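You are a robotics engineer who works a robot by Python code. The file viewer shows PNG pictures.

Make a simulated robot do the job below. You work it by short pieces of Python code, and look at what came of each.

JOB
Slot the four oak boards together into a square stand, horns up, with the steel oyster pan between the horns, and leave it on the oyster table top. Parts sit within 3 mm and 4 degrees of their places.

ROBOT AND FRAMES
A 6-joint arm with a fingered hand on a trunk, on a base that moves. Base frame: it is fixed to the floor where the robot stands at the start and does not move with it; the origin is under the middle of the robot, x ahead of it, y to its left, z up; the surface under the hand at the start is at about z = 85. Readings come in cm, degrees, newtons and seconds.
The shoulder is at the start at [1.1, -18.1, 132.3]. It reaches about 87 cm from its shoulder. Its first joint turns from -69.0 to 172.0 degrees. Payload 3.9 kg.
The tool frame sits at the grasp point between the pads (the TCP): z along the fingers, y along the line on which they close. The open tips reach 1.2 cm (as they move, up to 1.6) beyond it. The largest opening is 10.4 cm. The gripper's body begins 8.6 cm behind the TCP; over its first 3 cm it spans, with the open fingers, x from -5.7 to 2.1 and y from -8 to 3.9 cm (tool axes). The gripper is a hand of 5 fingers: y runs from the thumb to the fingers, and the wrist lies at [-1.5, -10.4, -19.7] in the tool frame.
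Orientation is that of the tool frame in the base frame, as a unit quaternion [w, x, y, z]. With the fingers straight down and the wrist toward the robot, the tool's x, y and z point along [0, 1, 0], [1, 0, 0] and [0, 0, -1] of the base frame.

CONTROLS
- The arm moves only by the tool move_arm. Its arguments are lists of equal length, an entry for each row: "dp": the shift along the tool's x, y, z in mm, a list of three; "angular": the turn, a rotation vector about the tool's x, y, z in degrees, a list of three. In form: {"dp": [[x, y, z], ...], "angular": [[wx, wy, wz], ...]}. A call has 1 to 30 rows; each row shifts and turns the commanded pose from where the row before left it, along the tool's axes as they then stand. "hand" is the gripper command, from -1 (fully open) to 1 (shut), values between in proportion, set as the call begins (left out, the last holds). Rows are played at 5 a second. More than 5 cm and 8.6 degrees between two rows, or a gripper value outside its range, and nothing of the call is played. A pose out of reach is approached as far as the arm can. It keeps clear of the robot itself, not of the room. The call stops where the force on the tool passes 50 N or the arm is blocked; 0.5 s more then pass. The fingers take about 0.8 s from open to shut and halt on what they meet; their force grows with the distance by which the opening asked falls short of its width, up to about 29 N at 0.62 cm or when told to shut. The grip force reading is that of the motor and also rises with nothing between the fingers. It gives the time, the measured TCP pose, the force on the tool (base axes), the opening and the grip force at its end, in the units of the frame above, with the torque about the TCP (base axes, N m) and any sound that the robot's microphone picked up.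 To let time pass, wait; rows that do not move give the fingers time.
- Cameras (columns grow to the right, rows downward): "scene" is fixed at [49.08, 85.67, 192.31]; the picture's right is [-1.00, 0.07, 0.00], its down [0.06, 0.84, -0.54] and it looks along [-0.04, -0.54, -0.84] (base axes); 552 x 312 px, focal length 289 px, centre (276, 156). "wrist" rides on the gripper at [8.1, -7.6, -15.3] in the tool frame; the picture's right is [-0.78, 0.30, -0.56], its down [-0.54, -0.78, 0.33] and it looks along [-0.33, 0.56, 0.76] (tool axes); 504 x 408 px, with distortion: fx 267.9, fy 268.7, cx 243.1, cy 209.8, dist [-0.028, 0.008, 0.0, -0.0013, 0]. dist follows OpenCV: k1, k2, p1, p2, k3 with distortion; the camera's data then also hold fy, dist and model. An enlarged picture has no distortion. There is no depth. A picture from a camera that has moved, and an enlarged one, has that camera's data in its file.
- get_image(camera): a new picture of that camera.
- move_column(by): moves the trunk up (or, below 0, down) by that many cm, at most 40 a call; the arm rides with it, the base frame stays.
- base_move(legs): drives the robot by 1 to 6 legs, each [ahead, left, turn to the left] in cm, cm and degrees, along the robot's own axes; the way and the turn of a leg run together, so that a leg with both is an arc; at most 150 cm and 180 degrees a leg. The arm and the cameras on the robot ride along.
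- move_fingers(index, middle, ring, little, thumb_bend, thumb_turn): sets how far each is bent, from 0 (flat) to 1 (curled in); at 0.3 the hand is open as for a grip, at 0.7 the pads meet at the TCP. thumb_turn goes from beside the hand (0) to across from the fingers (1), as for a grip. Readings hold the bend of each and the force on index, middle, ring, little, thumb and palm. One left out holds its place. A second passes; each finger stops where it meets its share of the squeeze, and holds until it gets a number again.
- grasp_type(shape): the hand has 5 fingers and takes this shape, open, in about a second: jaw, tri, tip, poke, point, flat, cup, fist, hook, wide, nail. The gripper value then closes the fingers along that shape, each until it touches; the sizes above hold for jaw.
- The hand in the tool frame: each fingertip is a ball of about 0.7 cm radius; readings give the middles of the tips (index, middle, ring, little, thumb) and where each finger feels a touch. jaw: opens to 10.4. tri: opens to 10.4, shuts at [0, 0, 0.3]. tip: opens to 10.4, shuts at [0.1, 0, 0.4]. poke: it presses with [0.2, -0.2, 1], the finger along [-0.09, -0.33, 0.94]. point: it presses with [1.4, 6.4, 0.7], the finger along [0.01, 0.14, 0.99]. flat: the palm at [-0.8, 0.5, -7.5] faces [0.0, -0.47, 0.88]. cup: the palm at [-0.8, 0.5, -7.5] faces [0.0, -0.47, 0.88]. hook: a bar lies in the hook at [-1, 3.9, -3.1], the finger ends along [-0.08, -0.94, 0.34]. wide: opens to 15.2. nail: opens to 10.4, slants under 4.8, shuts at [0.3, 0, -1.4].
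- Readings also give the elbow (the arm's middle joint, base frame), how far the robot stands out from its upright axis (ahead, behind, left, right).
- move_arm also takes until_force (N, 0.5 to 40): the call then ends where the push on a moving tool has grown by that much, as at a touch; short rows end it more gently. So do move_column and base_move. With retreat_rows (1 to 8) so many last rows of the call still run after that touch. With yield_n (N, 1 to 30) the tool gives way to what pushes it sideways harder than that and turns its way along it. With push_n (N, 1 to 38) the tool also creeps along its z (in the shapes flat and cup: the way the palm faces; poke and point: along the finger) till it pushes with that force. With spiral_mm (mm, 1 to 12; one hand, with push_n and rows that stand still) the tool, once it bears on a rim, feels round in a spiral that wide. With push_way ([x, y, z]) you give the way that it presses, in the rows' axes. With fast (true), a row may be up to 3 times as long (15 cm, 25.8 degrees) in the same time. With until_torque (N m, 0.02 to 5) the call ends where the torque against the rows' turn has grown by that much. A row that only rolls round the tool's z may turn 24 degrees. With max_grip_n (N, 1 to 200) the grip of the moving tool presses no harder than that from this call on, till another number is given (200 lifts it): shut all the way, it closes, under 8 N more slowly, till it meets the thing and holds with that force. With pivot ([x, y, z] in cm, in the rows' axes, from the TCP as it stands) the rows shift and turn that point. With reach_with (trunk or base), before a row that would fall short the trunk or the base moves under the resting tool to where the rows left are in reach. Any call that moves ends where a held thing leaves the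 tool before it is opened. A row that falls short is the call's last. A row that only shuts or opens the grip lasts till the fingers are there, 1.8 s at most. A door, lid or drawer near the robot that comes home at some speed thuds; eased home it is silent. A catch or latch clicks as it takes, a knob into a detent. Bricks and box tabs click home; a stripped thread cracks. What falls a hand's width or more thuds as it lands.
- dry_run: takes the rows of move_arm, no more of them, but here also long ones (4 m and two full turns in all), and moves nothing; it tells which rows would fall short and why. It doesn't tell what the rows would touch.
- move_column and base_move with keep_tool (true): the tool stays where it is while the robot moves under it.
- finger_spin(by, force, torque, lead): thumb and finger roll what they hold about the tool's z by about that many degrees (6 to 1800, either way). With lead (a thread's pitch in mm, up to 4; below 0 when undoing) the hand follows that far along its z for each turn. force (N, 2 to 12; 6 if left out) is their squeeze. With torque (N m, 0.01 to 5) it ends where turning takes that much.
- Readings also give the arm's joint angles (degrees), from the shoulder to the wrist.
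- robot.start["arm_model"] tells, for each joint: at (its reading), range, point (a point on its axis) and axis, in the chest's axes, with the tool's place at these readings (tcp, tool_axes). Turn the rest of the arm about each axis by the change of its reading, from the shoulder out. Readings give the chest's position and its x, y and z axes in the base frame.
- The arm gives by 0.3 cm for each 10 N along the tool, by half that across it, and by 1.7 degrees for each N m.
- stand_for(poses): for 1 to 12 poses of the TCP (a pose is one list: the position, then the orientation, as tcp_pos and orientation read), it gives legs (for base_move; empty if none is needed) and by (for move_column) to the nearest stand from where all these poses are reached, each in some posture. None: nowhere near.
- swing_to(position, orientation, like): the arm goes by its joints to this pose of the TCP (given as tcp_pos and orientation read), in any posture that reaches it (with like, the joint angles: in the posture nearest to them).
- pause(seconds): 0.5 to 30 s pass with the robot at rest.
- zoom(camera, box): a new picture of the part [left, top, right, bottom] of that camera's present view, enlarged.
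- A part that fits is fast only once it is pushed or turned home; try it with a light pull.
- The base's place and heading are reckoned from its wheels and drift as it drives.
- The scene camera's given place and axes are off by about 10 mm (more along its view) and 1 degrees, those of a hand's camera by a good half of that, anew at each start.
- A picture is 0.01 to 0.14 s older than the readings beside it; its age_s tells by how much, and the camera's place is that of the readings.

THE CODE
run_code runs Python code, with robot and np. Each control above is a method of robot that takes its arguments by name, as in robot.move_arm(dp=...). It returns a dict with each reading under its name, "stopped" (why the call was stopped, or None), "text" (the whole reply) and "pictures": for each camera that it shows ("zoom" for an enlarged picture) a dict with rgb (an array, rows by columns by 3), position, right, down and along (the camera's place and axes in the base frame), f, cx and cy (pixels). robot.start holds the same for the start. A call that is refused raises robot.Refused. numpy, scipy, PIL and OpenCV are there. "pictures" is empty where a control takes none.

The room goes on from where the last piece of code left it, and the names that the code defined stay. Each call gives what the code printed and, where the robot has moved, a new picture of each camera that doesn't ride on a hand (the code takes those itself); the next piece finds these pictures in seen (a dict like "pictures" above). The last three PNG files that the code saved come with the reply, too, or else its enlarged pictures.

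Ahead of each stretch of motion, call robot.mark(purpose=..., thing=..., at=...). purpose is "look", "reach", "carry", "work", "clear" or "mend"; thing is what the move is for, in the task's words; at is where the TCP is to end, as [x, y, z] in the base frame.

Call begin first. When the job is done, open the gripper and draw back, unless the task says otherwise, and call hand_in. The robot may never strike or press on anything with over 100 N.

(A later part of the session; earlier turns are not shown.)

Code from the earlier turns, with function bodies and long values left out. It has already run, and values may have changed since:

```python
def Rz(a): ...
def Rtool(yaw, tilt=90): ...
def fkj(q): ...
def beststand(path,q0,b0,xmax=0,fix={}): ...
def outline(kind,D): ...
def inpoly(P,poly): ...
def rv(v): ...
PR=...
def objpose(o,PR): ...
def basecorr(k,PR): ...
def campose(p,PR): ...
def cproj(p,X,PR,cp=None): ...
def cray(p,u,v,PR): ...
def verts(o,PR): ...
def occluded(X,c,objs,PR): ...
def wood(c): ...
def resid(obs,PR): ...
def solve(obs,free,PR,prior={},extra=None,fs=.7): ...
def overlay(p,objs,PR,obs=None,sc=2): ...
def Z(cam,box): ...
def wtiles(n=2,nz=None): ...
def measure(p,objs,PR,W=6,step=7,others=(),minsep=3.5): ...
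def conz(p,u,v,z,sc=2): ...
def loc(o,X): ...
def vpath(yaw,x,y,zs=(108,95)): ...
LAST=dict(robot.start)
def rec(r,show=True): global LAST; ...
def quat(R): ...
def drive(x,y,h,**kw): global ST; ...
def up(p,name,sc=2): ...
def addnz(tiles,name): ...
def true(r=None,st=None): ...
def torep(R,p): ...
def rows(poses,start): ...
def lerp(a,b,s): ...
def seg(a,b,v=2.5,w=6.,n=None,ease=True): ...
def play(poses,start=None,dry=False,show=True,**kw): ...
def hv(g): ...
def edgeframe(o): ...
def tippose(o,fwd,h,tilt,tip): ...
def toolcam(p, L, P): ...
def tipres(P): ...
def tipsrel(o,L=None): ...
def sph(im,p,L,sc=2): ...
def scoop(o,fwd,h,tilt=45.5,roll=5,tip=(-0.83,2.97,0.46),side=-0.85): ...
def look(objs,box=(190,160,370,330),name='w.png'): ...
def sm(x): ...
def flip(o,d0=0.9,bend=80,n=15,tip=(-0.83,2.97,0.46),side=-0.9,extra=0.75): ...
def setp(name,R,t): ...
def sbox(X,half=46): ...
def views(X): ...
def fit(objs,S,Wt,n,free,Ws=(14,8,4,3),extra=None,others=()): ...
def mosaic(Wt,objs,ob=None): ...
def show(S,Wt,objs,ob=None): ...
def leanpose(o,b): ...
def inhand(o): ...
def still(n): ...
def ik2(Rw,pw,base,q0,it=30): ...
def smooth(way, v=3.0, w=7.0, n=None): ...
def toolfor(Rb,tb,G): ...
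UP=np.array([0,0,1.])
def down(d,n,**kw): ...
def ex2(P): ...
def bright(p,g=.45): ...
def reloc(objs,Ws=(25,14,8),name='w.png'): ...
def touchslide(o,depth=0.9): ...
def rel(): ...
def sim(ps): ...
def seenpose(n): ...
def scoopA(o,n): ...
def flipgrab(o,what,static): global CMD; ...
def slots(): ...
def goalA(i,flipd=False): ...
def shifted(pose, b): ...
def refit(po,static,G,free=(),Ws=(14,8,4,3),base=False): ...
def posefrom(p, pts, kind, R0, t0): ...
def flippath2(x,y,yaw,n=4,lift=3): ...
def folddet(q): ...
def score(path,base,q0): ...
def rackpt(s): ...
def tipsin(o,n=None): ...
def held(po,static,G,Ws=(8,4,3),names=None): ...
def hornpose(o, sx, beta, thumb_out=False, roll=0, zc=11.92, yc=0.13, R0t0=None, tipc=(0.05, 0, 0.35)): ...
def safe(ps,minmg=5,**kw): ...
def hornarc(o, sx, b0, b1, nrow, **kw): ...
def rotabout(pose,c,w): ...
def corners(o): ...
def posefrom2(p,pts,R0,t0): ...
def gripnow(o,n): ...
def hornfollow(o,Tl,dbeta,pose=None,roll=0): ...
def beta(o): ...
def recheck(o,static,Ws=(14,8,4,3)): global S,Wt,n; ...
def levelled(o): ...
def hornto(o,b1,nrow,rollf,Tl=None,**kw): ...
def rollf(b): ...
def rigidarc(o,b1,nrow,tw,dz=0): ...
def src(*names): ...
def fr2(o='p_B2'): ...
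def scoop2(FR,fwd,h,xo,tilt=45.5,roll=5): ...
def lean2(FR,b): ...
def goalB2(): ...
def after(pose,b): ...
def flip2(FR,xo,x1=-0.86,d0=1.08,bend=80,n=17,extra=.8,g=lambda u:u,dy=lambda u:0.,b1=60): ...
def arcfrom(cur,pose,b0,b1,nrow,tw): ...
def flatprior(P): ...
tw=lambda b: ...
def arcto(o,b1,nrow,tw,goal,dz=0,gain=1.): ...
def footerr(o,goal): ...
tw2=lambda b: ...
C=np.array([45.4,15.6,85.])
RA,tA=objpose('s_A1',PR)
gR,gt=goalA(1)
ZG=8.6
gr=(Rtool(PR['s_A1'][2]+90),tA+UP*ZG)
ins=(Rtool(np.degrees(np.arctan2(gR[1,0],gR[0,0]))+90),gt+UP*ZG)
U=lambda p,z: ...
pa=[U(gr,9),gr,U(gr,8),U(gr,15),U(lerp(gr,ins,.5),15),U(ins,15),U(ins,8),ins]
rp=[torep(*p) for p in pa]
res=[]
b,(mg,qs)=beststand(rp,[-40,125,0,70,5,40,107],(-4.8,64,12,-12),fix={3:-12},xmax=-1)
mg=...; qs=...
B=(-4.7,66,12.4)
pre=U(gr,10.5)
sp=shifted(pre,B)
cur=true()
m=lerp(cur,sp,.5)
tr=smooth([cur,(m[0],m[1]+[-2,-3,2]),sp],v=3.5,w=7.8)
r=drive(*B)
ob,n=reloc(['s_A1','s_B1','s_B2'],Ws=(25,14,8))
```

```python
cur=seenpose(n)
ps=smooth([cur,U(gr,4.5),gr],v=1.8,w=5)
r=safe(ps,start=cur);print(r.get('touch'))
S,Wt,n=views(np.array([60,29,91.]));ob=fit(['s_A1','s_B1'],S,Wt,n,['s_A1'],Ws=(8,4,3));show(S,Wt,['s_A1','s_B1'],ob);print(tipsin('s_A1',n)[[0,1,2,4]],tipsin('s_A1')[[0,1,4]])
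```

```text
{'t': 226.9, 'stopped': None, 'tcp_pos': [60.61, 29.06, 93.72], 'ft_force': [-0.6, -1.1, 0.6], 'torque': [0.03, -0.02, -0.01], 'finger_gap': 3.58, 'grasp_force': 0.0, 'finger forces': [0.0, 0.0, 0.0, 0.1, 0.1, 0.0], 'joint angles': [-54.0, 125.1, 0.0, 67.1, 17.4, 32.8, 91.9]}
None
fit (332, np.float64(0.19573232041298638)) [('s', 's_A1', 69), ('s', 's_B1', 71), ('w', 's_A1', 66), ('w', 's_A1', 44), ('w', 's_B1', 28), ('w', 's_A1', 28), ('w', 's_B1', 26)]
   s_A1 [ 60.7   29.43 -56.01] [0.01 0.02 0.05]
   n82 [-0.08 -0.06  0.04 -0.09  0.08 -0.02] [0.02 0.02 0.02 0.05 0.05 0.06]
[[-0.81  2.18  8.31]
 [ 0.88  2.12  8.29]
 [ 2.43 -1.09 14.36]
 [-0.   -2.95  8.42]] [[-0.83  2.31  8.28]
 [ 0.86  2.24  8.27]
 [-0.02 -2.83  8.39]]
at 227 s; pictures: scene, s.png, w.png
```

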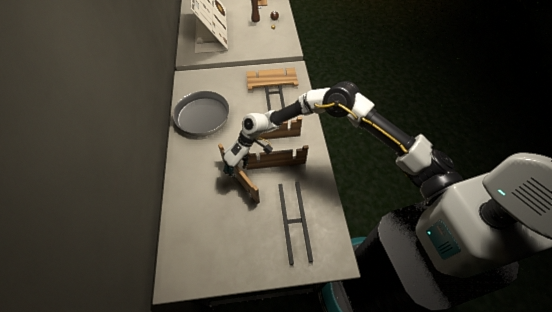

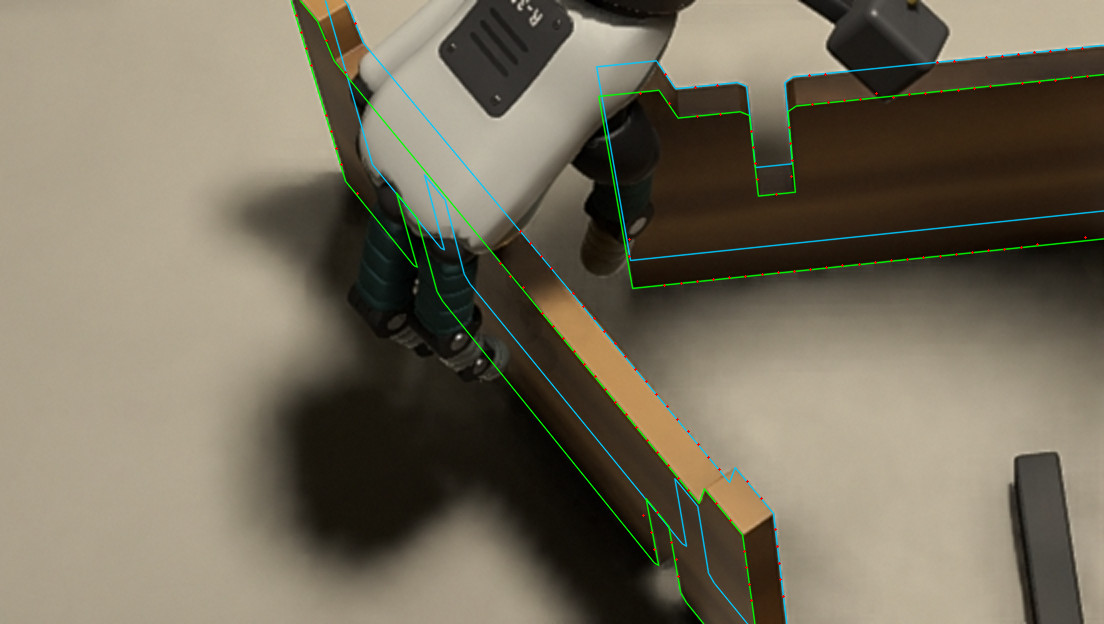

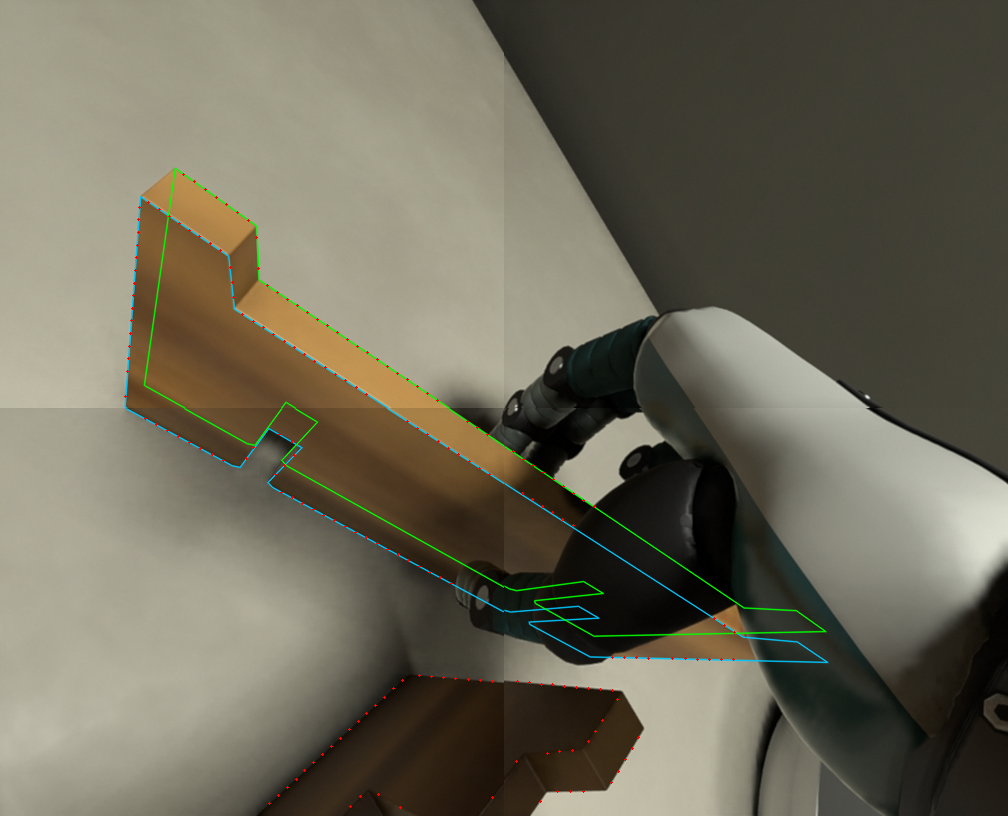

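```python
cur=true();d=cur[0][:,1]*0.38
r=play([(cur[0],cur[1]+d)]*5,hand=1,max_grip_n=12);print(r.get('touch'),r['fingertips'])
setp('p_A1',*objpose('s_A1',PR));recheck('p_A1',['s_B1'],Ws=(8,4,3));G=inhand('p_A1')
```

```text
{'t': 228.3, 'stopped': None, 'tcp_pos': [60.89, 29.26, 93.74], 'ft_force': [-0.9, -0.5, 0.2], 'torque': [0.0, -0.03, 0.0], 'finger_gap': 0.5, 'grasp_force': 12.0, 'finger forces': [4.4, 4.5, 0.0, 0.0, 8.5, 0.0], 'joint angles': [-54.7, 125.8, 0.0, 66.6, 18.5, 33.0, 91.6]}
[[0.94, 0.37, 0.46], [-0.8, 0.21, 0.43], None, None, [-0.06, -0.89, 0.29]] [[0.95, 0.8, 0.46], [-0.8, 0.8, 0.4], [-2.52, -0.69, -5.69], [-3.56, -0.91, -6.34], [0.02, -1.39, 0.27]]
fit (458, np.float64(0.13677651145251746)) [('s', 'p_A1', 62), ('s', 's_B1', 70), ('s', 'p_A1', 68), ('s', 's_B1', 63), ('w', 'p_A1', 60), ('w', 'p_A1', 52), ('w', 's_B1', 23), ('w', 'p_A1', 39), ('w', 's_B1', 21)]
   p_A1 [ 60.7   29.44  85.11   1.64  -0.76 -56.03] [0.02 0.02 0.03 0.08 0.11 0.05]
   n83 [-0.14  0.04  0.04  0.01  0.01 -0.08] [0.03 0.03 0.02 0.07 0.08 0.06]
beta 88.26804663275347 slope -0.002 pivot [[67.46 18.32 85.07]
 [52.94 39.88 85.12]]
[[-1.09  1.07  8.18]
 [-0.17 -1.12  8.43]]
  board euler [-56.04   1.73   0.1 ] origin [60.7  29.44 85.11]  TCP in board [-0.04  0.38  8.62]  tool z in board [ 0.   -0.03 -1.  ] tool x [-1.  0. -0.]
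at 228 s; pictures: scene, s.png, w.png
```

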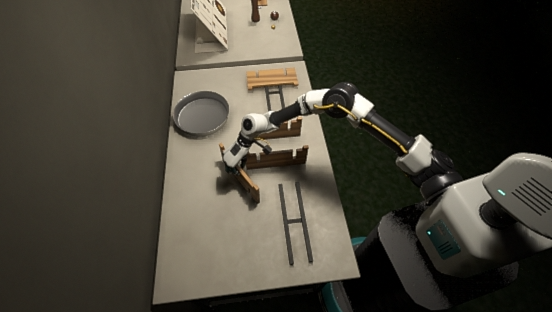

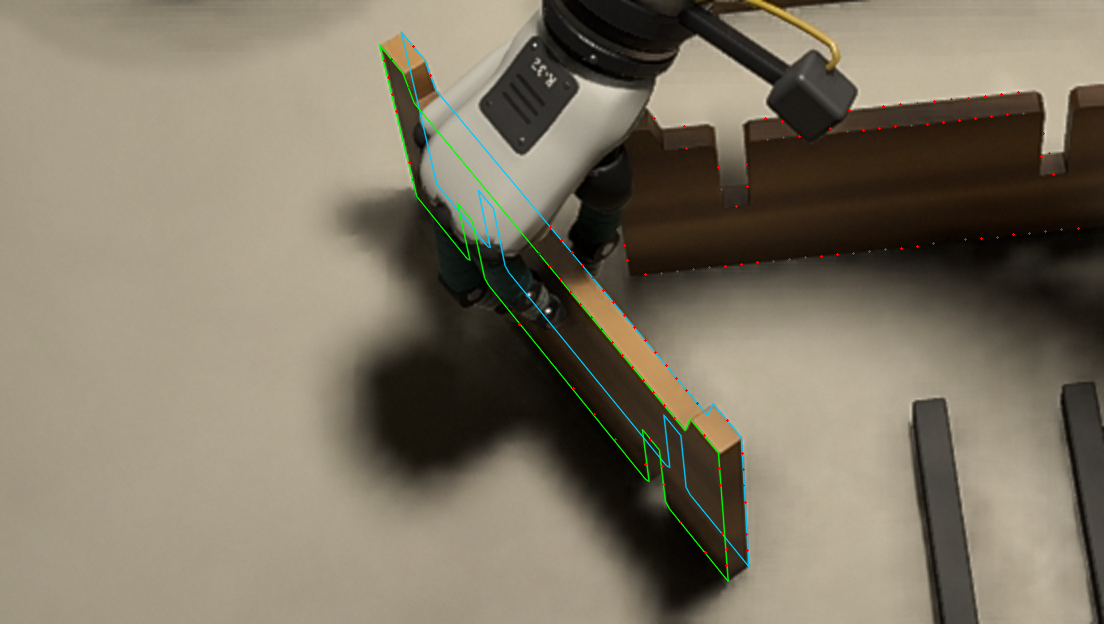

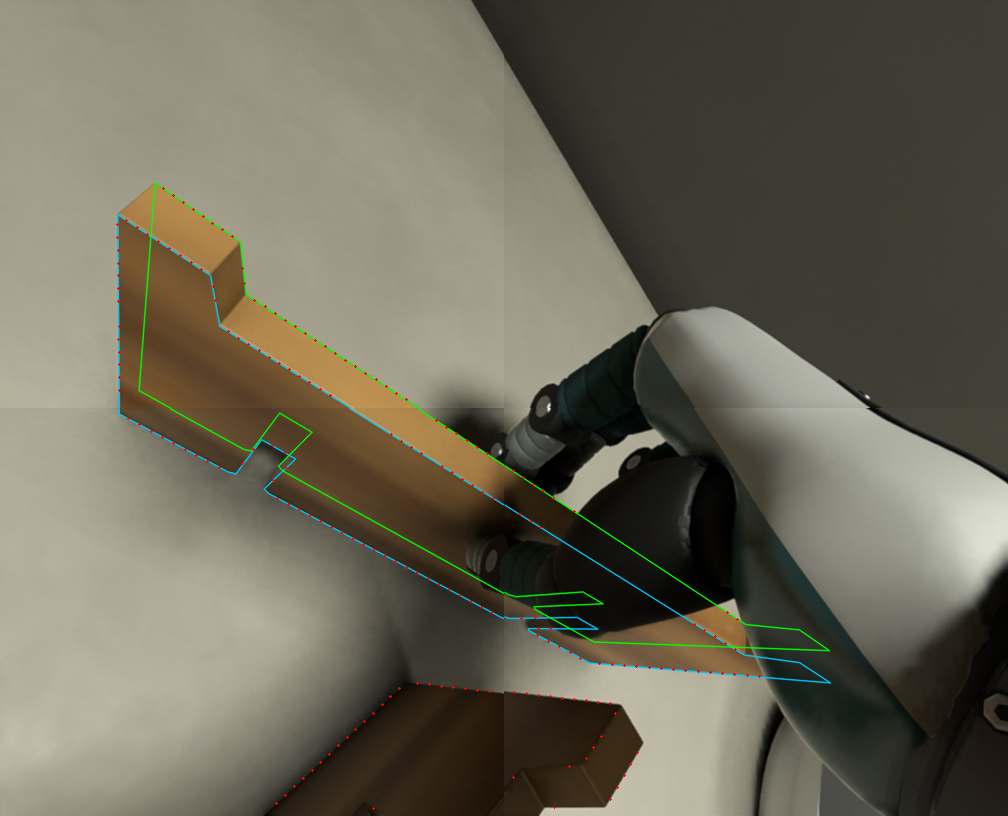

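```python
robot.mark(purpose='carry',thing='oak board (slots down) to the far slots',at=ins[1].round(1).tolist())
cur=true();r=safe([U(cur,z) for z in(.25,.7,1.3,1.8,2.0,2.0,2.0,2.0)]);print(r.get('touch'),r['fingertips'])
G=held('p_A1',['s_B1'],G)
```

```text
{'t': 230.1, 'stopped': None, 'tcp_pos': [60.94, 29.31, 95.71], 'ft_force': [0.3, -0.2, -2.2], 'torque': [-0.02, 0.01, 0.02], 'finger_gap': 0.44, 'grasp_force': 12.2, 'finger forces': [6.4, 5.6, 0.1, 0.0, 12.2, 0.0], 'joint angles': [-51.7, 125.2, 0.0, 66.3, 13.3, 34.4, 96.1]}
[[0.93, 0.33, 0.45], [-0.85, 0.29, 0.42], None, None, [0.04, -0.91, 0.27]] [[0.95, 0.8, 0.46], [-0.88, 0.72, 0.46], [-2.49, -0.48, -6.46], [-3.73, -0.57, -7.13], [0.02, -1.39, 0.27]]
fit (358, np.float64(0.14589045726425964)) [('s', 'p_A1', 82), ('s', 's_B1', 76), ('w', 'p_A1', 62), ('w', 'p_A1', 54), ('w', 's_B1', 28), ('w', 'p_A1', 41), ('w', 's_B1', 15)]
   p_A1 [ 60.57  29.5   87.02   1.06   0.61 -56.18] [0.02 0.02 0.03 0.08 0.11 0.05]
   n84 [-0.1   0.06  0.06 -0.06  0.06 -0.01] [0.03 0.03 0.03 0.06 0.08 0.06]
  board euler [-56.18   0.62   0.99] origin [60.57 29.5  87.02]  TCP in board [-0.07  0.35  8.69]  tool z in board [ 0.02 -0.01 -1.  ] tool x [-1.   -0.   -0.02]
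  axes z comp [-0.02  0.01  1.  ] lowest 86.79
[[-1.11  1.07  8.25]
 [ 0.72  0.99  8.29]
 [ 2.19 -0.14 15.25]
 [-0.18 -1.12  8.48]]
at 230 s; pictures: scene, s.png, w.png
```

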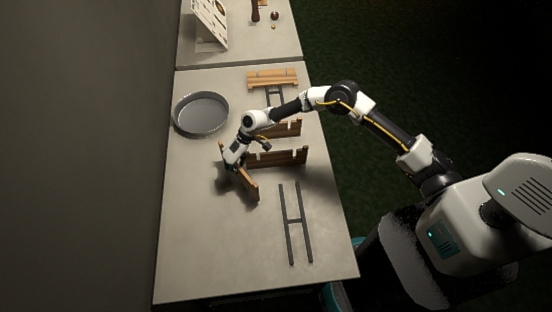

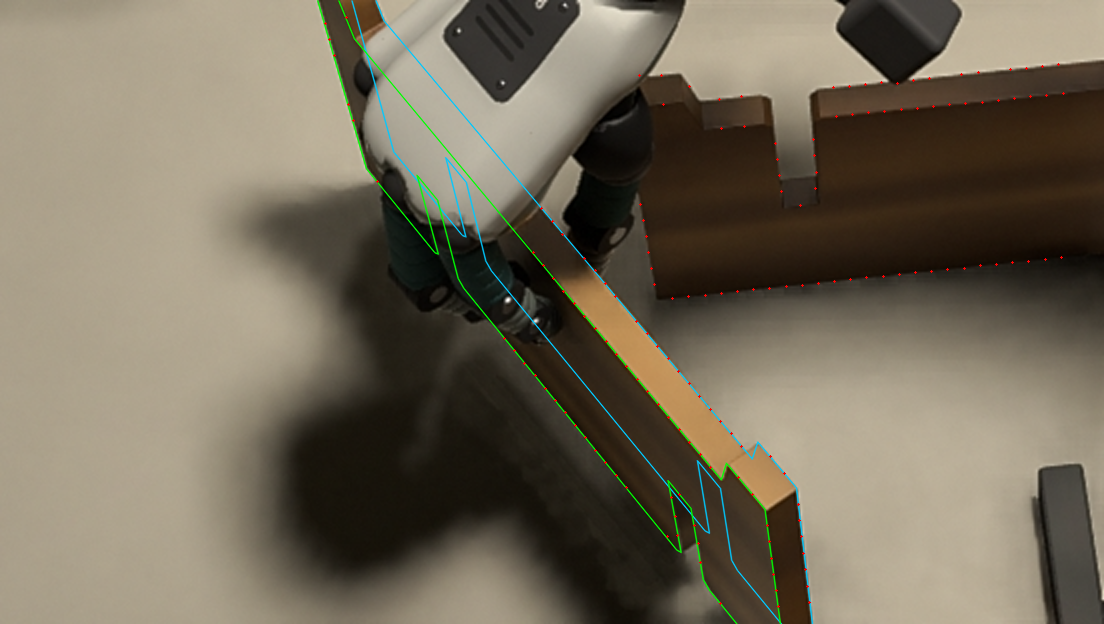

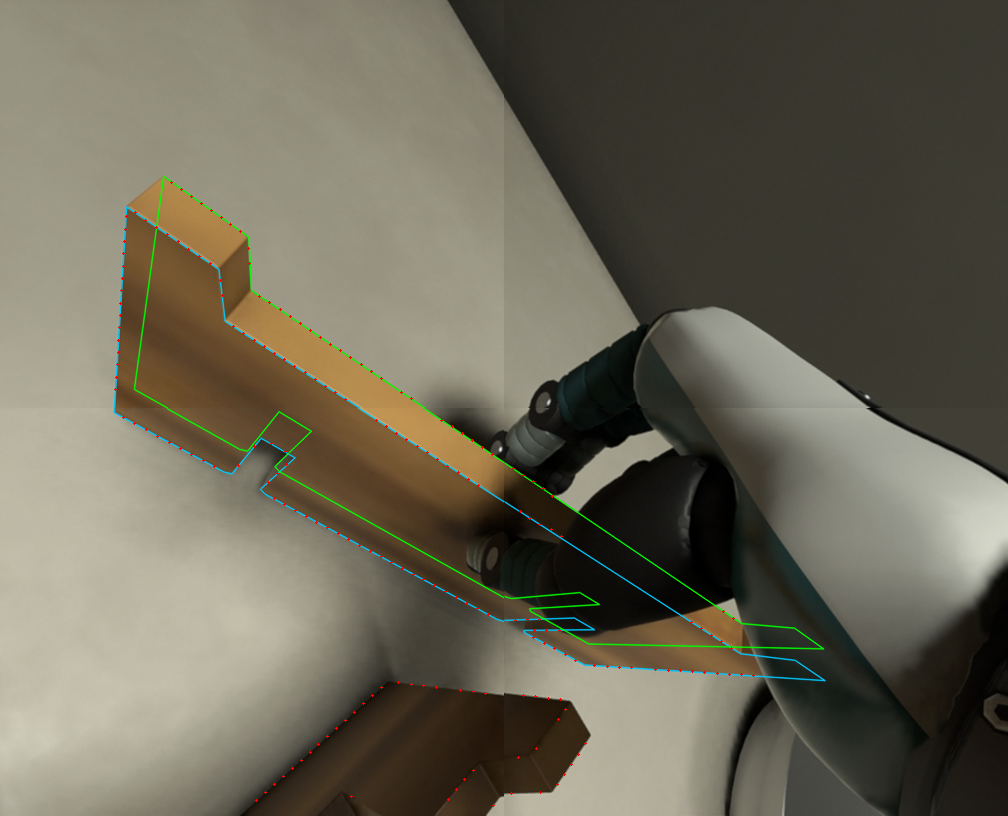

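```python
cur=true();top=toolfor(Rz(-58),np.array([60.6,29.0,99.3]),G)
ps=seg(cur,top,v=2.2);r=safe(ps);print(r.get('touch'),r['fingertips'])
G=held('p_A1',['s_B1','s_B2'],G)
```

```text
{'t': 231.9, 'stopped': None, 'tcp_pos': [60.99, 29.12, 108.1], 'ft_force': [0.1, 0.1, -2.7], 'torque': [0.0, 0.01, -0.01], 'finger_gap': 0.43, 'grasp_force': 12.3, 'finger forces': [6.5, 5.6, 0.1, 0.1, 12.0, 0.1], 'joint angles': [-37.0, 126.4, 0.0, 60.9, -7.3, 46.4, 116.9]}
[[0.89, 0.37, 0.51], [-0.92, 0.35, 0.43], None, None, [-0.01, -0.89, 0.32]] [[0.95, 0.8, 0.46], [-0.88, 0.72, 0.46], [-2.49, -0.48, -6.46], [-3.73, -0.57, -7.13], [0.02, -1.39, 0.27]]
fit (388, np.float64(0.12868548667445268)) [('s', 'p_A1', 89), ('s', 's_B1', 62), ('s', 's_B2', 34), ('w', 'p_A1', 62), ('w', 'p_A1', 53), ('w', 's_B1', 46), ('w', 'p_A1', 42)]
   p_A1 [ 60.57  28.99  99.38  -0.59   0.12 -57.83] [0.01 0.03 0.06 0.07 0.1  0.06]
   n85 [-0.08  0.01  0.01 -0.06 -0.02  0.04] [0.03 0.04 0.06 0.06 0.07 0.06]
  board euler [-57.83  -0.55  -0.17] origin [60.57 28.99 99.38]  TCP in board [-0.14  0.39  8.73]  tool z in board [ 0.02 -0.   -1.  ] tool x [-1.   -0.   -0.02]
  axes z comp [ 0.   -0.01  1.  ] lowest 99.33
[[-1.13  1.12  8.26]
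 [ 0.7   1.04  8.29]
 [ 2.2  -0.13 15.24]
 [-0.19 -1.07  8.48]]
at 232 s; pictures: scene, s.png, w.png
```

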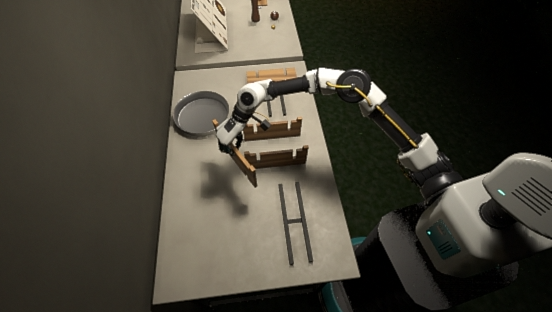

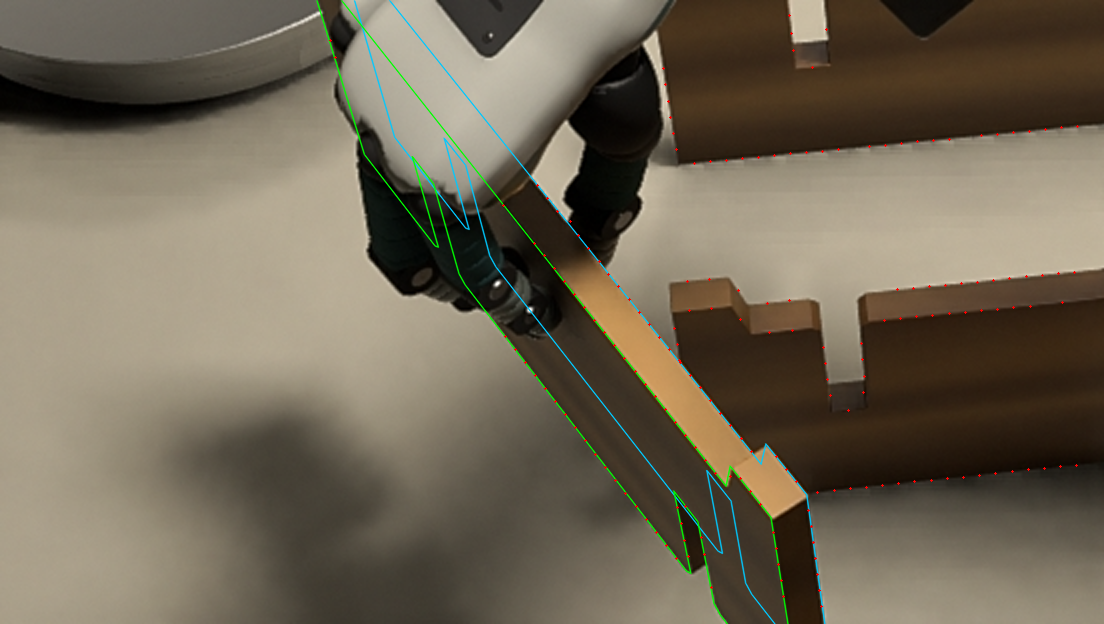

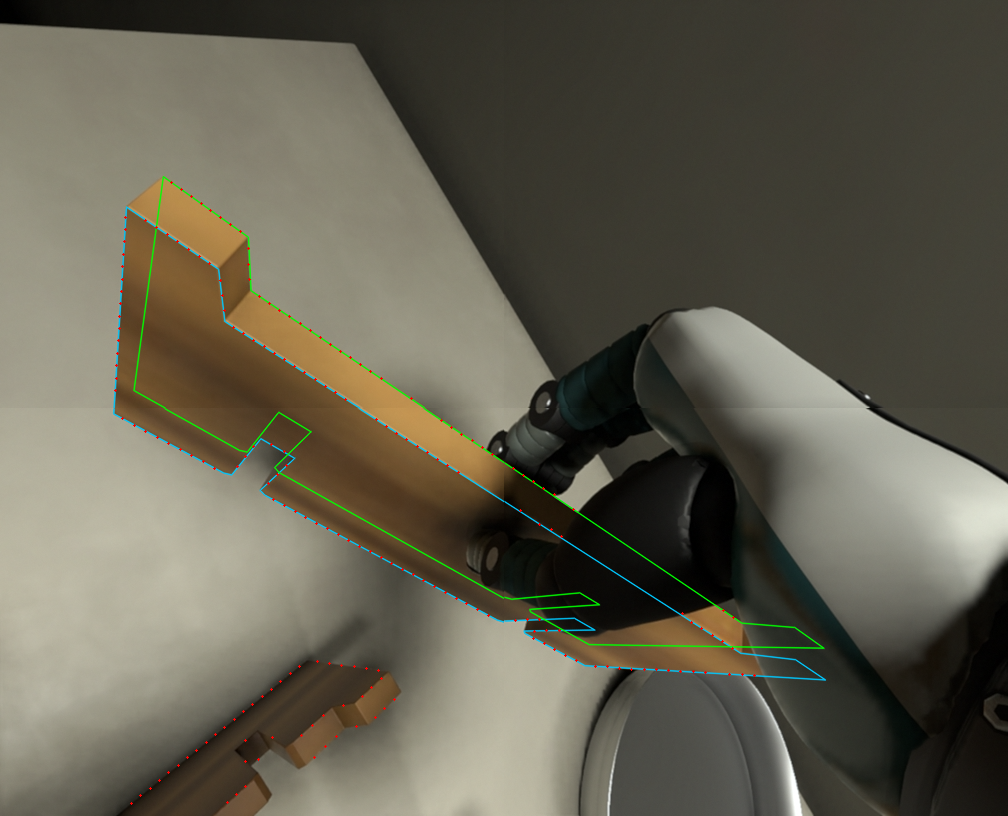

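```python
gR,gt=goalA(1)
cur=seenpose(n);a=toolfor(gR,gt+UP*14.3,G);b=toolfor(gR,gt+UP*12.1,G)
m=lerp(cur,a,.93)
ps=smooth([cur,m,b],v=1.7,w=4.5);print(len(ps),sim(ps)[0]);print(np.array([p[1] for p in ps]).round(1))
r=safe(ps,start=cur,minmg=3);print(r.get('touch'),r['fingertips'])
def alignA(po,G,i,others=(),flipd=False):
    global n
    Rt,tt=true();setp(po,Rt@G[0],tt+Rt@G[1]);X=PR[po][:3]
    S,Wt,n=views(X+[0,0,2]);S=[Z('scene',sbox(X+[0,0,1],66))]+S
    objs=[po,'s_B1','s_B2']+list(others)
    ob=fit(objs,S,Wt,n,[po],Ws=(8,4,3));show(S,Wt,objs,ob);G=inhand(po)
    R,t=objpose(po,PR);s=slots();gR,gt=goalA(i,flipd)
    e=[gR.T@(t+R@[x,0,0]-(gt+gR@[x,0,0])) for x in(-7.5,7.5)];print('slot mouth errors (along,across,up)',np.round(e,2),'tilts',np.degrees([R[2,0],R[2,1]]).round(2))
    return G
G=alignA('p_A1',G,1)
```

```text
13 12.511988903007033
[[ 60.2  28.4 108.1]
 [ 59.4  27.1 108.1]
 [ 58.6  25.6 108.1]
 [ 57.7  24.1 108.1]
 [ 56.9  22.6 108.1]
 [ 56.1  21.1 108.1]
 [ 55.4  19.9 108.1]
 [ 54.8  18.8 108.1]
 [ 54.3  17.9 108.1]
 [ 53.9  17.2 108.1]
 [ 53.6  16.7 107.6]
 [ 53.4  16.3 106.7]
 [ 53.3  16.1 105.9]]
{'t': 235.8, 'stopped': None, 'tcp_pos': [53.63, 15.78, 105.6], 'ft_force': [0.7, -0.1, -1.7], 'torque': [0.0, -0.01, -0.02], 'finger_gap': 0.42, 'grasp_force': 12.3, 'finger forces': [6.4, 5.9, 0.0, 0.0, 12.4, 0.0], 'joint angles': [-5.0, 100.3, 0.0, 64.6, -67.1, 51.2, 161.0]}
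[[0.75, 0.27, 0.54], [-0.79, 0.34, 0.35], None, None, [-0.03, -0.9, 0.33]] [[0.83, 0.85, 0.53], [-0.85, 0.79, 0.41], [-2.59, -0.35, -6.51], [-3.73, -0.57, -7.13], [0.02, -1.39, 0.27]]
fit (700, np.float64(0.1923249665275648)) [('s', 'p_A1', 59), ('s', 's_B1', 88), ('s', 's_B2', 71), ('s', 'p_A1', 77), ('s', 's_B1', 71), ('s', 's_B2', 91), ('w', 'p_A1', 64), ('w', 'p_A1', 49), ('w', 's_B1', 44), ('w', 's_B2', 46), ('w', 'p_A1', 40)]
   p_A1 [ 52.83  15.73  96.94  -1.59   0.96 -87.77] [0.01 0.01 0.03 0.1  0.09 0.05]
   n86 [-0.02  0.03  0.1   0.05  0.03 -0.02] [0.03 0.03 0.03 0.06 0.07 0.05]
  board euler [-87.78  -1.64  -0.37] origin [52.83 15.73 96.94]  TCP in board [-0.24  0.45  8.68]  tool z in board [ 0.01  0.02 -1.  ] tool x [-1.   -0.01 -0.01]
slot mouth errors (along,across,up) [[ 0.24 -0.04 11.86]
 [ 0.24 -0.15 11.96]] tilts [ 0.37 -1.64]
at 236 s; pictures: scene, s.png, w.png
```

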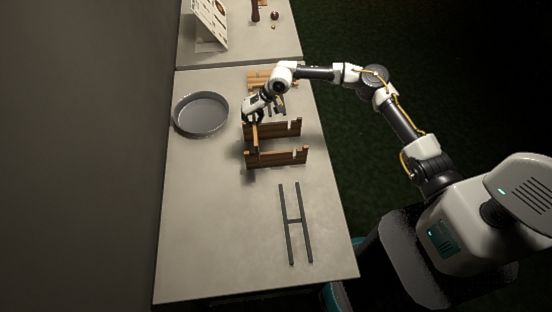

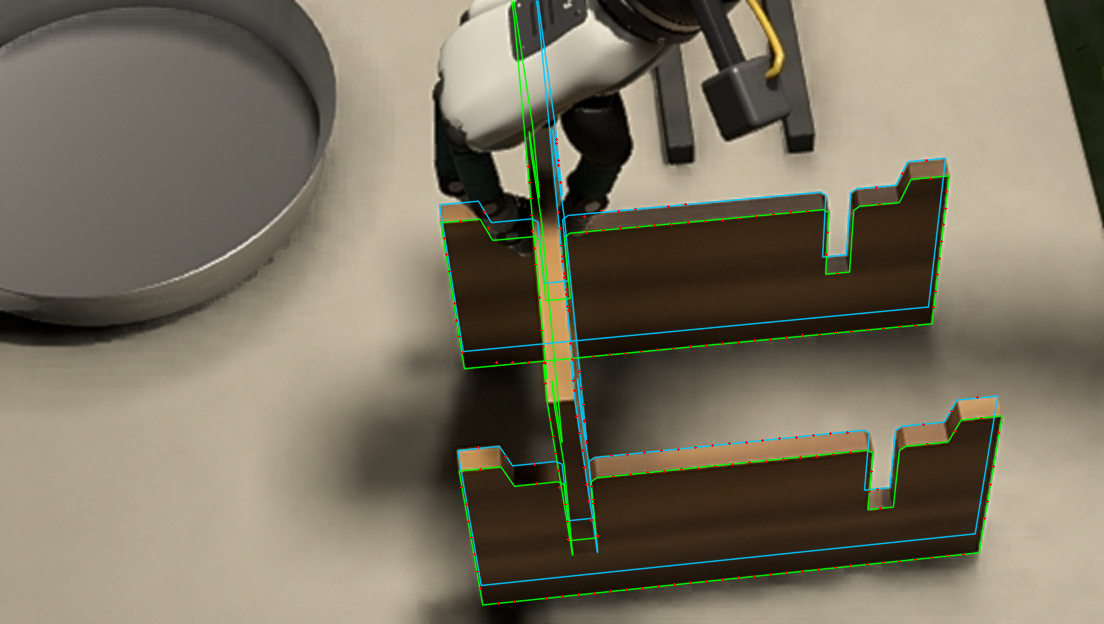

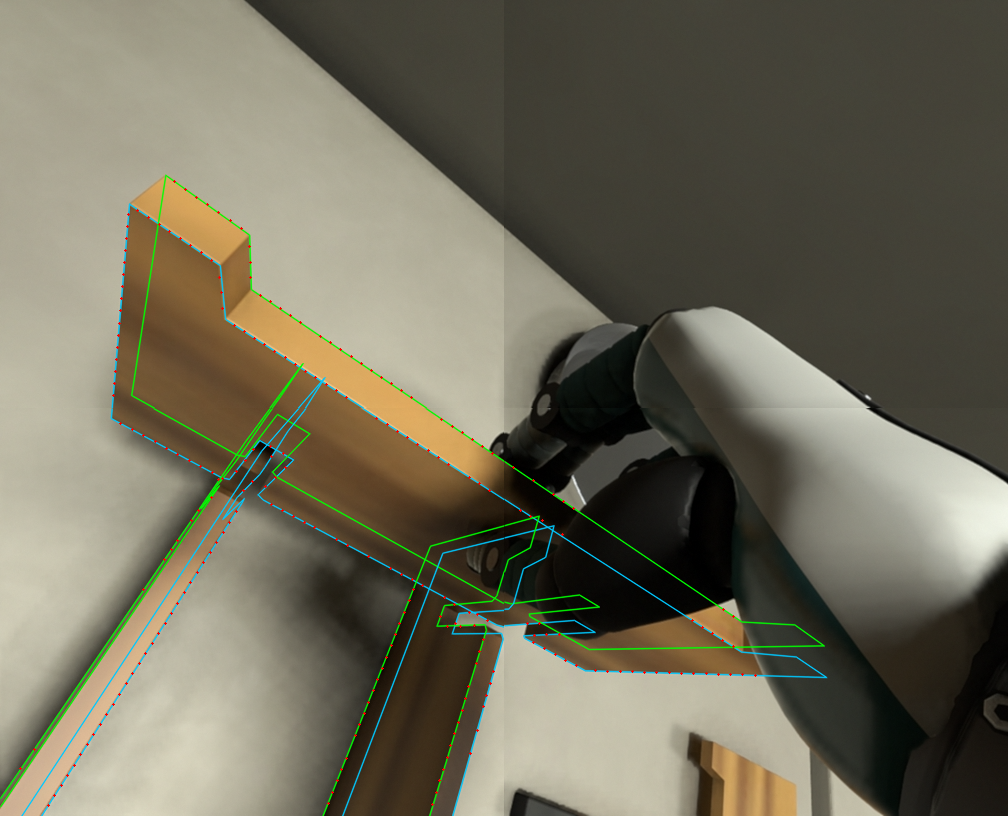

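```python
def stepA(po,i,zs,flipd=False,gain=1.,**kw):
    R,t=objpose(po,PR);gR,gt=goalA(i,flipd);Rt,tt=true();Gr=(Rt.T@R,Rt.T@(t-tt));out=[]
    for k,z in enumerate(zs):
        u=gain*min(1,(k+1)/2);P=lerp((R,np.r_[t[:2],gt[2]+z]),(gR,gt+UP*z),u);out.append(toolfor(P[0],P[1],Gr))
    return safe(out,minmg=3,**kw)
robot.mark(purpose='work',thing='slot the oak board onto the two standing boards',at=ins[1].round(1).tolist())
r=stepA('p_A1',1,[11.9,11.7,11.3,10.8,10.3,9.8,9.3,8.8,8.3,7.8,7.3,6.9,6.5,6.4],until_force=2.5);print(r.get('touch'))
def alignA(po,G,i,others=(),flipd=False,free=()):
    global n
    Rt,tt=true();setp(po,Rt@G[0],tt+Rt@G[1]);X=PR[po][:3]
    S,Wt,n=views(X+[0,0,3]);S=[Z('scene',sbox(C+[0,0,8],66))]+S
    objs=[po,'s_B1','s_B2']+list(others)
    ob=fit(objs,S,Wt,n,[po]+list(free),Ws=(8,4,3));show(S,Wt,objs,ob);G=inhand(po)
    R,t=objpose(po,PR);s=slots();gR,gt=goalA(i,flipd)
    e=[gR.T@(t+R@[x,0,z]-(gt+gR@[x,0,z])) for z in (0,5.5) for x in(-7.5,7.5)];e=np.array(e);print('along',e[:2,0].round(2),'across',e[2:,1].round(2),'up',e[:2,2].round(2),'tilts',np.degrees([R[2,0],R[2,1]]).round(2))
    return G
G=alignA('p_A1',G,1,free=['s_B1','s_B2'])
```

```text
{'t': 239.0, 'stopped': None, 'tcp_pos': [53.41, 15.85, 100.25], 'ft_force': [0.6, 0.1, -2.6], 'torque': [0.01, 0.01, -0.01], 'finger_gap': 0.43, 'grasp_force': 11.7, 'finger forces': [6.4, 5.6, 0.0, 0.1, 12.0, 0.0], 'joint angles': [2.5, 88.5, 0.0, 66.4, -81.0, 51.3, 162.2]}
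[[0.7, 0.29, 0.45], [-0.76, 0.27, 0.38], None, None, [0.11, -0.88, 0.29]]
fit (704, np.float64(0.20023008551304855)) [('s', 'p_A1', 63), ('s', 's_B1', 88), ('s', 's_B2', 62), ('s', 'p_A1', 83), ('s', 's_B1', 87), ('s', 's_B2', 84), ('w', 'p_A1', 58), ('w', 's_B1', 5), ('w', 'p_A1', 50), ('w', 's_B1', 49), ('w', 's_B2', 16), ('w', 'p_A1', 30), ('w', 's_B2', 29)]
   s_B2 [45.75  8.16  2.37] [0.01 0.01 0.08]
   s_B1 [45.06 23.13  2.58] [0.01 0.01 0.06]
   p_A1 [ 52.93  16.05  91.46  -0.13  -0.51 -87.47] [0.01 0.02 0.03 0.11 0.1  0.06]
   n87 [-0.05  0.04  0.12 -0.01 -0.16 -0.07] [0.03 0.03 0.03 0.07 0.08 0.06]
  board euler [-87.47   0.23  -0.42] origin [52.93 16.05 91.46]  TCP in board [0.01 0.4  8.79]  tool z in board [ 0.    0.02 -1.  ] tool x [-1.   -0.01 -0.  ]
along [-0.08 -0.08] across [ 0.03 -0.01] up [6.37 6.48] tilts [0.42 0.23]
at 239 s; pictures: scene, s.png, w.png
```

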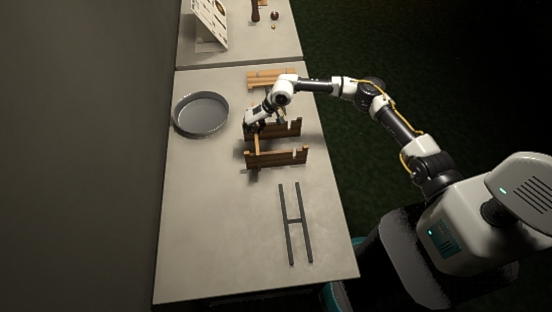

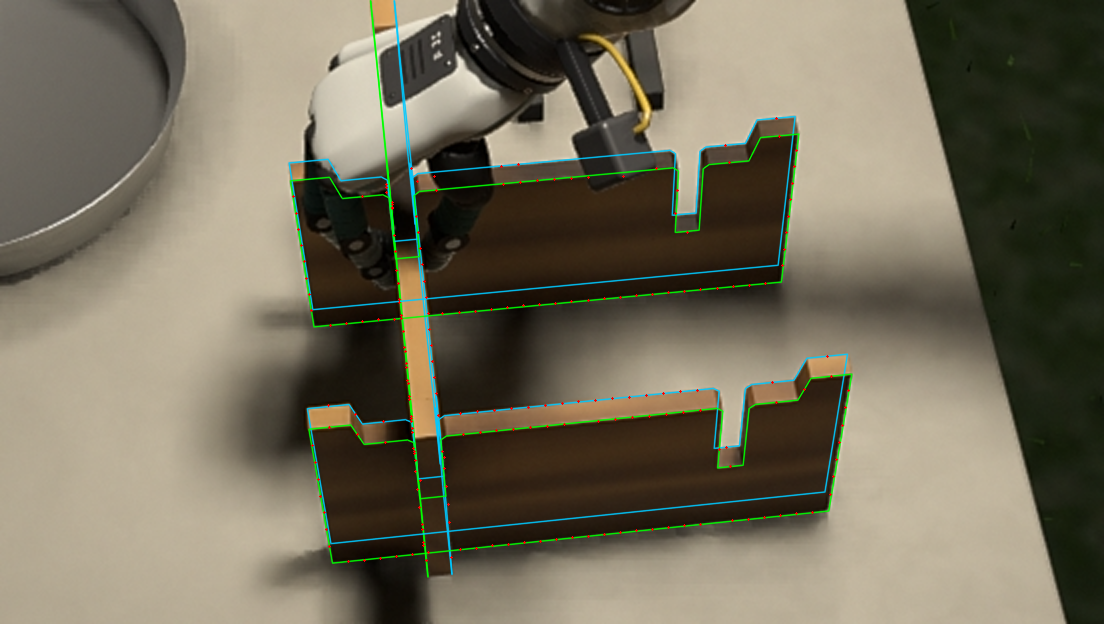

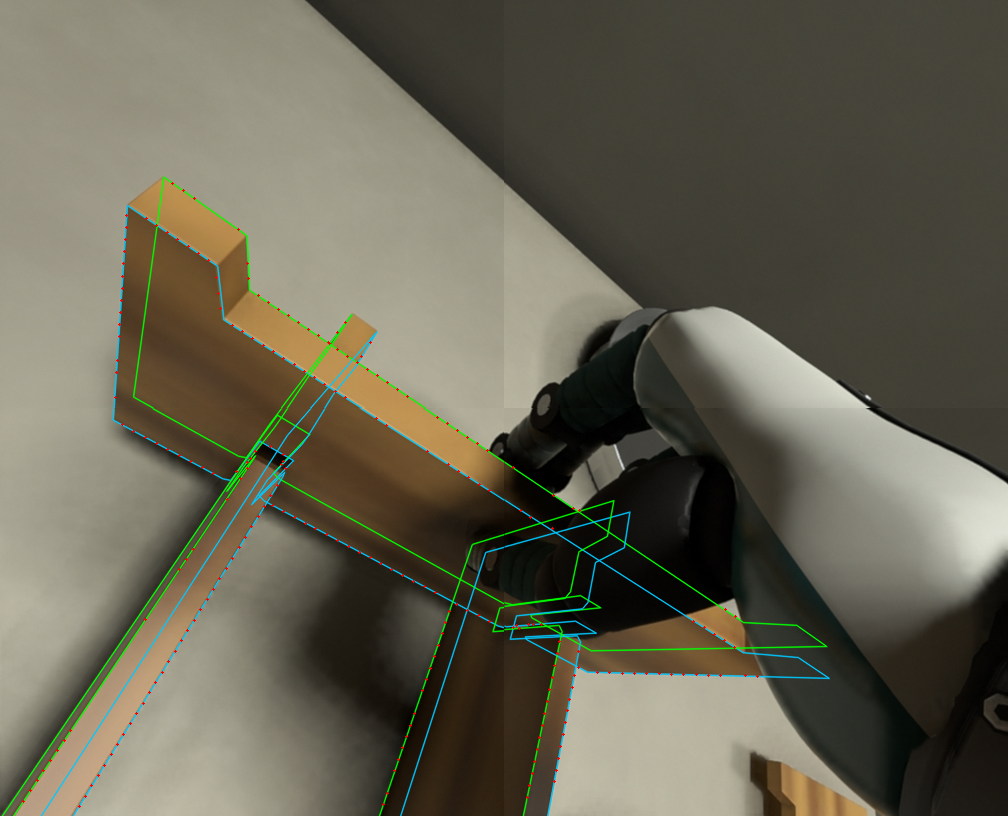

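```python
print(folddet(np.array(LAST['joint angles'])))
zs=[6.3,6.1,5.8,5.5,5.2,4.9,4.5,4.1,3.7,3.2,2.7,2.2,1.7,1.2,.8,.5,.25,.05,-.1,-.25,-.4]
R,t=objpose('p_A1',PR);gR,gt=goalA(1);Rt,tt=true();Gr=(Rt.T@R,Rt.T@(t-tt))
ps=[toolfor(*lerp((R,np.r_[t[:2],gt[2]+z]),(gR,gt+UP*z),.7*min(1,(k+1)/2)),Gr) for k,z in enumerate(zs)]
mg,qs=sim(ps);print(mg,[round(folddet(q),1) for q in qs],np.array(qs).round(0)[::4],play(ps,dry=True)[:40])
```

```text
-0.1270791778070573
13.67722127984268 [np.float64(6.8), np.float64(7.1), np.float64(7.1), np.float64(7.2), np.float64(7.2), np.float64(7.3), np.float64(7.4), np.float64(7.5), np.float64(7.7), np.float64(7.9), np.float64(8.1), np.float64(8.4), np.float64(8.7), np.float64(9.1), np.float64(9.3), np.float64(9.6), np.float64(9.7), np.float64(9.9), np.float64(10.0), np.float64(10.1), np.float64(10.2)] [[-10.  96.   0.  65. -65.  44. 158.]
 [-13.  97.   0.  65. -63.  42. 156.]
 [-16.  97.   0.  65. -60.  39. 155.]
 [-22.  98.   0.  65. -54.  34. 152.]
 [-26.  99.   0.  66. -49.  31. 149.]
 [-28.  99.   0.  66. -46.  29. 147.]] every row is in reach
fingertips at the
at 239 s; pictures: scene
```

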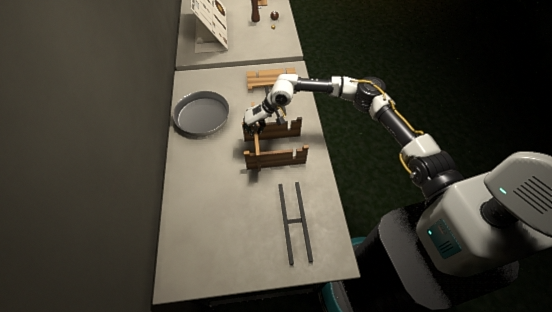

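```python
print(LAST['text']);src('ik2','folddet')
x,y,h=LAST['robot x, y, heading']
for q0 in ([15,80,0,66,-95,55,165],[-10,96,0,65,-65,44,158]):
    q=np.array(q0,float)
    for p in ps[::4]:
        q,e,P_=ik2(*torep(*p),(x,y,h,-12),q,40);print(q.round(0),round(e,2),round(folddet(q),1))
    print()
```

```text
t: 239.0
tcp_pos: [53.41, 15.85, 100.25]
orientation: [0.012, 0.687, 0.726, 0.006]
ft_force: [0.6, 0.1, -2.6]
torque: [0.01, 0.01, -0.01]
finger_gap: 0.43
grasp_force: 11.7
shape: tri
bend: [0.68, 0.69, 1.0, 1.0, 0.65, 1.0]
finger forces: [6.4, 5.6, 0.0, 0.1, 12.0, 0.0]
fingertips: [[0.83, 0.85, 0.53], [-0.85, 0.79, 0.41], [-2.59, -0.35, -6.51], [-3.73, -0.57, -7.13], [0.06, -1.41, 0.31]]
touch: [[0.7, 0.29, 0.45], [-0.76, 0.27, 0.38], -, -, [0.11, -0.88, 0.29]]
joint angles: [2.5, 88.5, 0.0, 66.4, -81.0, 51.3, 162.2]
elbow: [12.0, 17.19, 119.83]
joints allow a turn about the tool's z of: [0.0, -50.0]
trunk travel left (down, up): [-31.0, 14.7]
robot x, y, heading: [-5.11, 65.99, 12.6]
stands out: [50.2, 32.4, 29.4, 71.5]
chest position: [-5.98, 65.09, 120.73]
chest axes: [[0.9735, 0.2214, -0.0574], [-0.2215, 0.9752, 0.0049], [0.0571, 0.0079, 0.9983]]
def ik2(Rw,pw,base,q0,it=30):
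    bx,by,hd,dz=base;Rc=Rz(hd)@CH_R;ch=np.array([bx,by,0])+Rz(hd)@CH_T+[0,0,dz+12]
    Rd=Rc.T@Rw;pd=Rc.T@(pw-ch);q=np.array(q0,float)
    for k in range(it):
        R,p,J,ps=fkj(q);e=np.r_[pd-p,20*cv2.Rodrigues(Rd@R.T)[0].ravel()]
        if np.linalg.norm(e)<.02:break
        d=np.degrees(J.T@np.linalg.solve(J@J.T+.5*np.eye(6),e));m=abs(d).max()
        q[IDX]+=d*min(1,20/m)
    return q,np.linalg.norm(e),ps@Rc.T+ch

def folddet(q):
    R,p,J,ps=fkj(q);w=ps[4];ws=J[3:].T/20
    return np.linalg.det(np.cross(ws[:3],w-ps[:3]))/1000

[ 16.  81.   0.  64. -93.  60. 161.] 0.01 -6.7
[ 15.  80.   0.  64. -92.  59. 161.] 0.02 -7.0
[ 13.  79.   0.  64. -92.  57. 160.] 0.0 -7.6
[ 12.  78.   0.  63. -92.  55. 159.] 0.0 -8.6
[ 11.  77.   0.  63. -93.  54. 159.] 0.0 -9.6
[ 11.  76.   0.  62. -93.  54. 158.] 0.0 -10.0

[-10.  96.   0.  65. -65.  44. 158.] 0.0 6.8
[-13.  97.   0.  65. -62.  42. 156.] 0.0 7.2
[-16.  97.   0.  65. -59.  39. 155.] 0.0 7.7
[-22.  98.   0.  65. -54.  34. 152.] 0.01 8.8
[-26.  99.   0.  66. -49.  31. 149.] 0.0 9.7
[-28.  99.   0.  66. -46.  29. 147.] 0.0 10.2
at 239 s; pictures: none, as the robot has not moved
```

```python
r=play(ps,until_force=6);print(r.get('touch'),[l for l in r['text'].split('\n') if 'sound' in l.lower() or 'hear' in l.lower()],folddet(np.array(r['joint angles'])))
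G=alignA('p_A1',G,1,free=['s_B1','s_B2']);rel()
```

```text
{'t': 243.8, 'stopped': "stopped in row 21: the force on the tool changed by as much as was asked; the commanded pose now lies on the row's line, as far along as the tool got", 'tcp_pos': [53.46, 15.68, 93.73], 'ft_force': [-0.1, 0.2, -1.0], 'torque': [0.0, 0.02, -0.02], 'finger_gap': 0.44, 'grasp_force': 11.6, 'finger forces': [7.3, 5.2, 0.0, 0.1, 12.8, 0.0], 'joint angles': [-25.4, 97.2, 0.0, 66.1, -52.0, 30.9, 150.4]}
[[1.04, 0.25, 0.39], [-0.81, 0.29, 0.37], None, None, [0.2, -0.92, 0.23]] [] 8.424829181032205
fit (678, np.float64(0.17424880430589873)) [('s', 'p_A1', 56), ('s', 's_B1', 89), ('s', 's_B2', 49), ('s', 'p_A1', 73), ('s', 's_B1', 123), ('s', 's_B2', 47), ('w', 'p_A1', 57), ('w', 's_B1', 23), ('w', 'p_A1', 44), ('w', 's_B1', 56), ('w', 's_B2', 12), ('w', 'p_A1', 23), ('w', 's_B2', 26)]
   s_B2 [45.8   8.14  2.46] [0.02 0.02 0.12]
   s_B1 [45.12 23.14  2.63] [0.01 0.01 0.05]
   p_A1 [ 53.03  15.99  85.07   0.24  -0.14 -87.35] [0.01 0.02 0.03 0.11 0.11 0.06]
   n88 [-0.01 -0.01  0.07  0.01 -0.14 -0.1 ] [0.03 0.02 0.02 0.07 0.08 0.05]
  board euler [-87.35   0.25   0.06] origin [53.03 15.99 85.07]  TCP in board [0.04 0.35 8.66]  tool z in board [ 0.    0.02 -1.  ] tool x [-1.   -0.01 -0.  ]
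along [-0.01 -0.01] across [0.04 0.05] up [0.04 0.03] tilts [-0.06  0.25]
B1 rel B2 [-0.03 15.02  0.  ] 0.17323730482114597
at 244 s; pictures: scene, s.png, w.png
```

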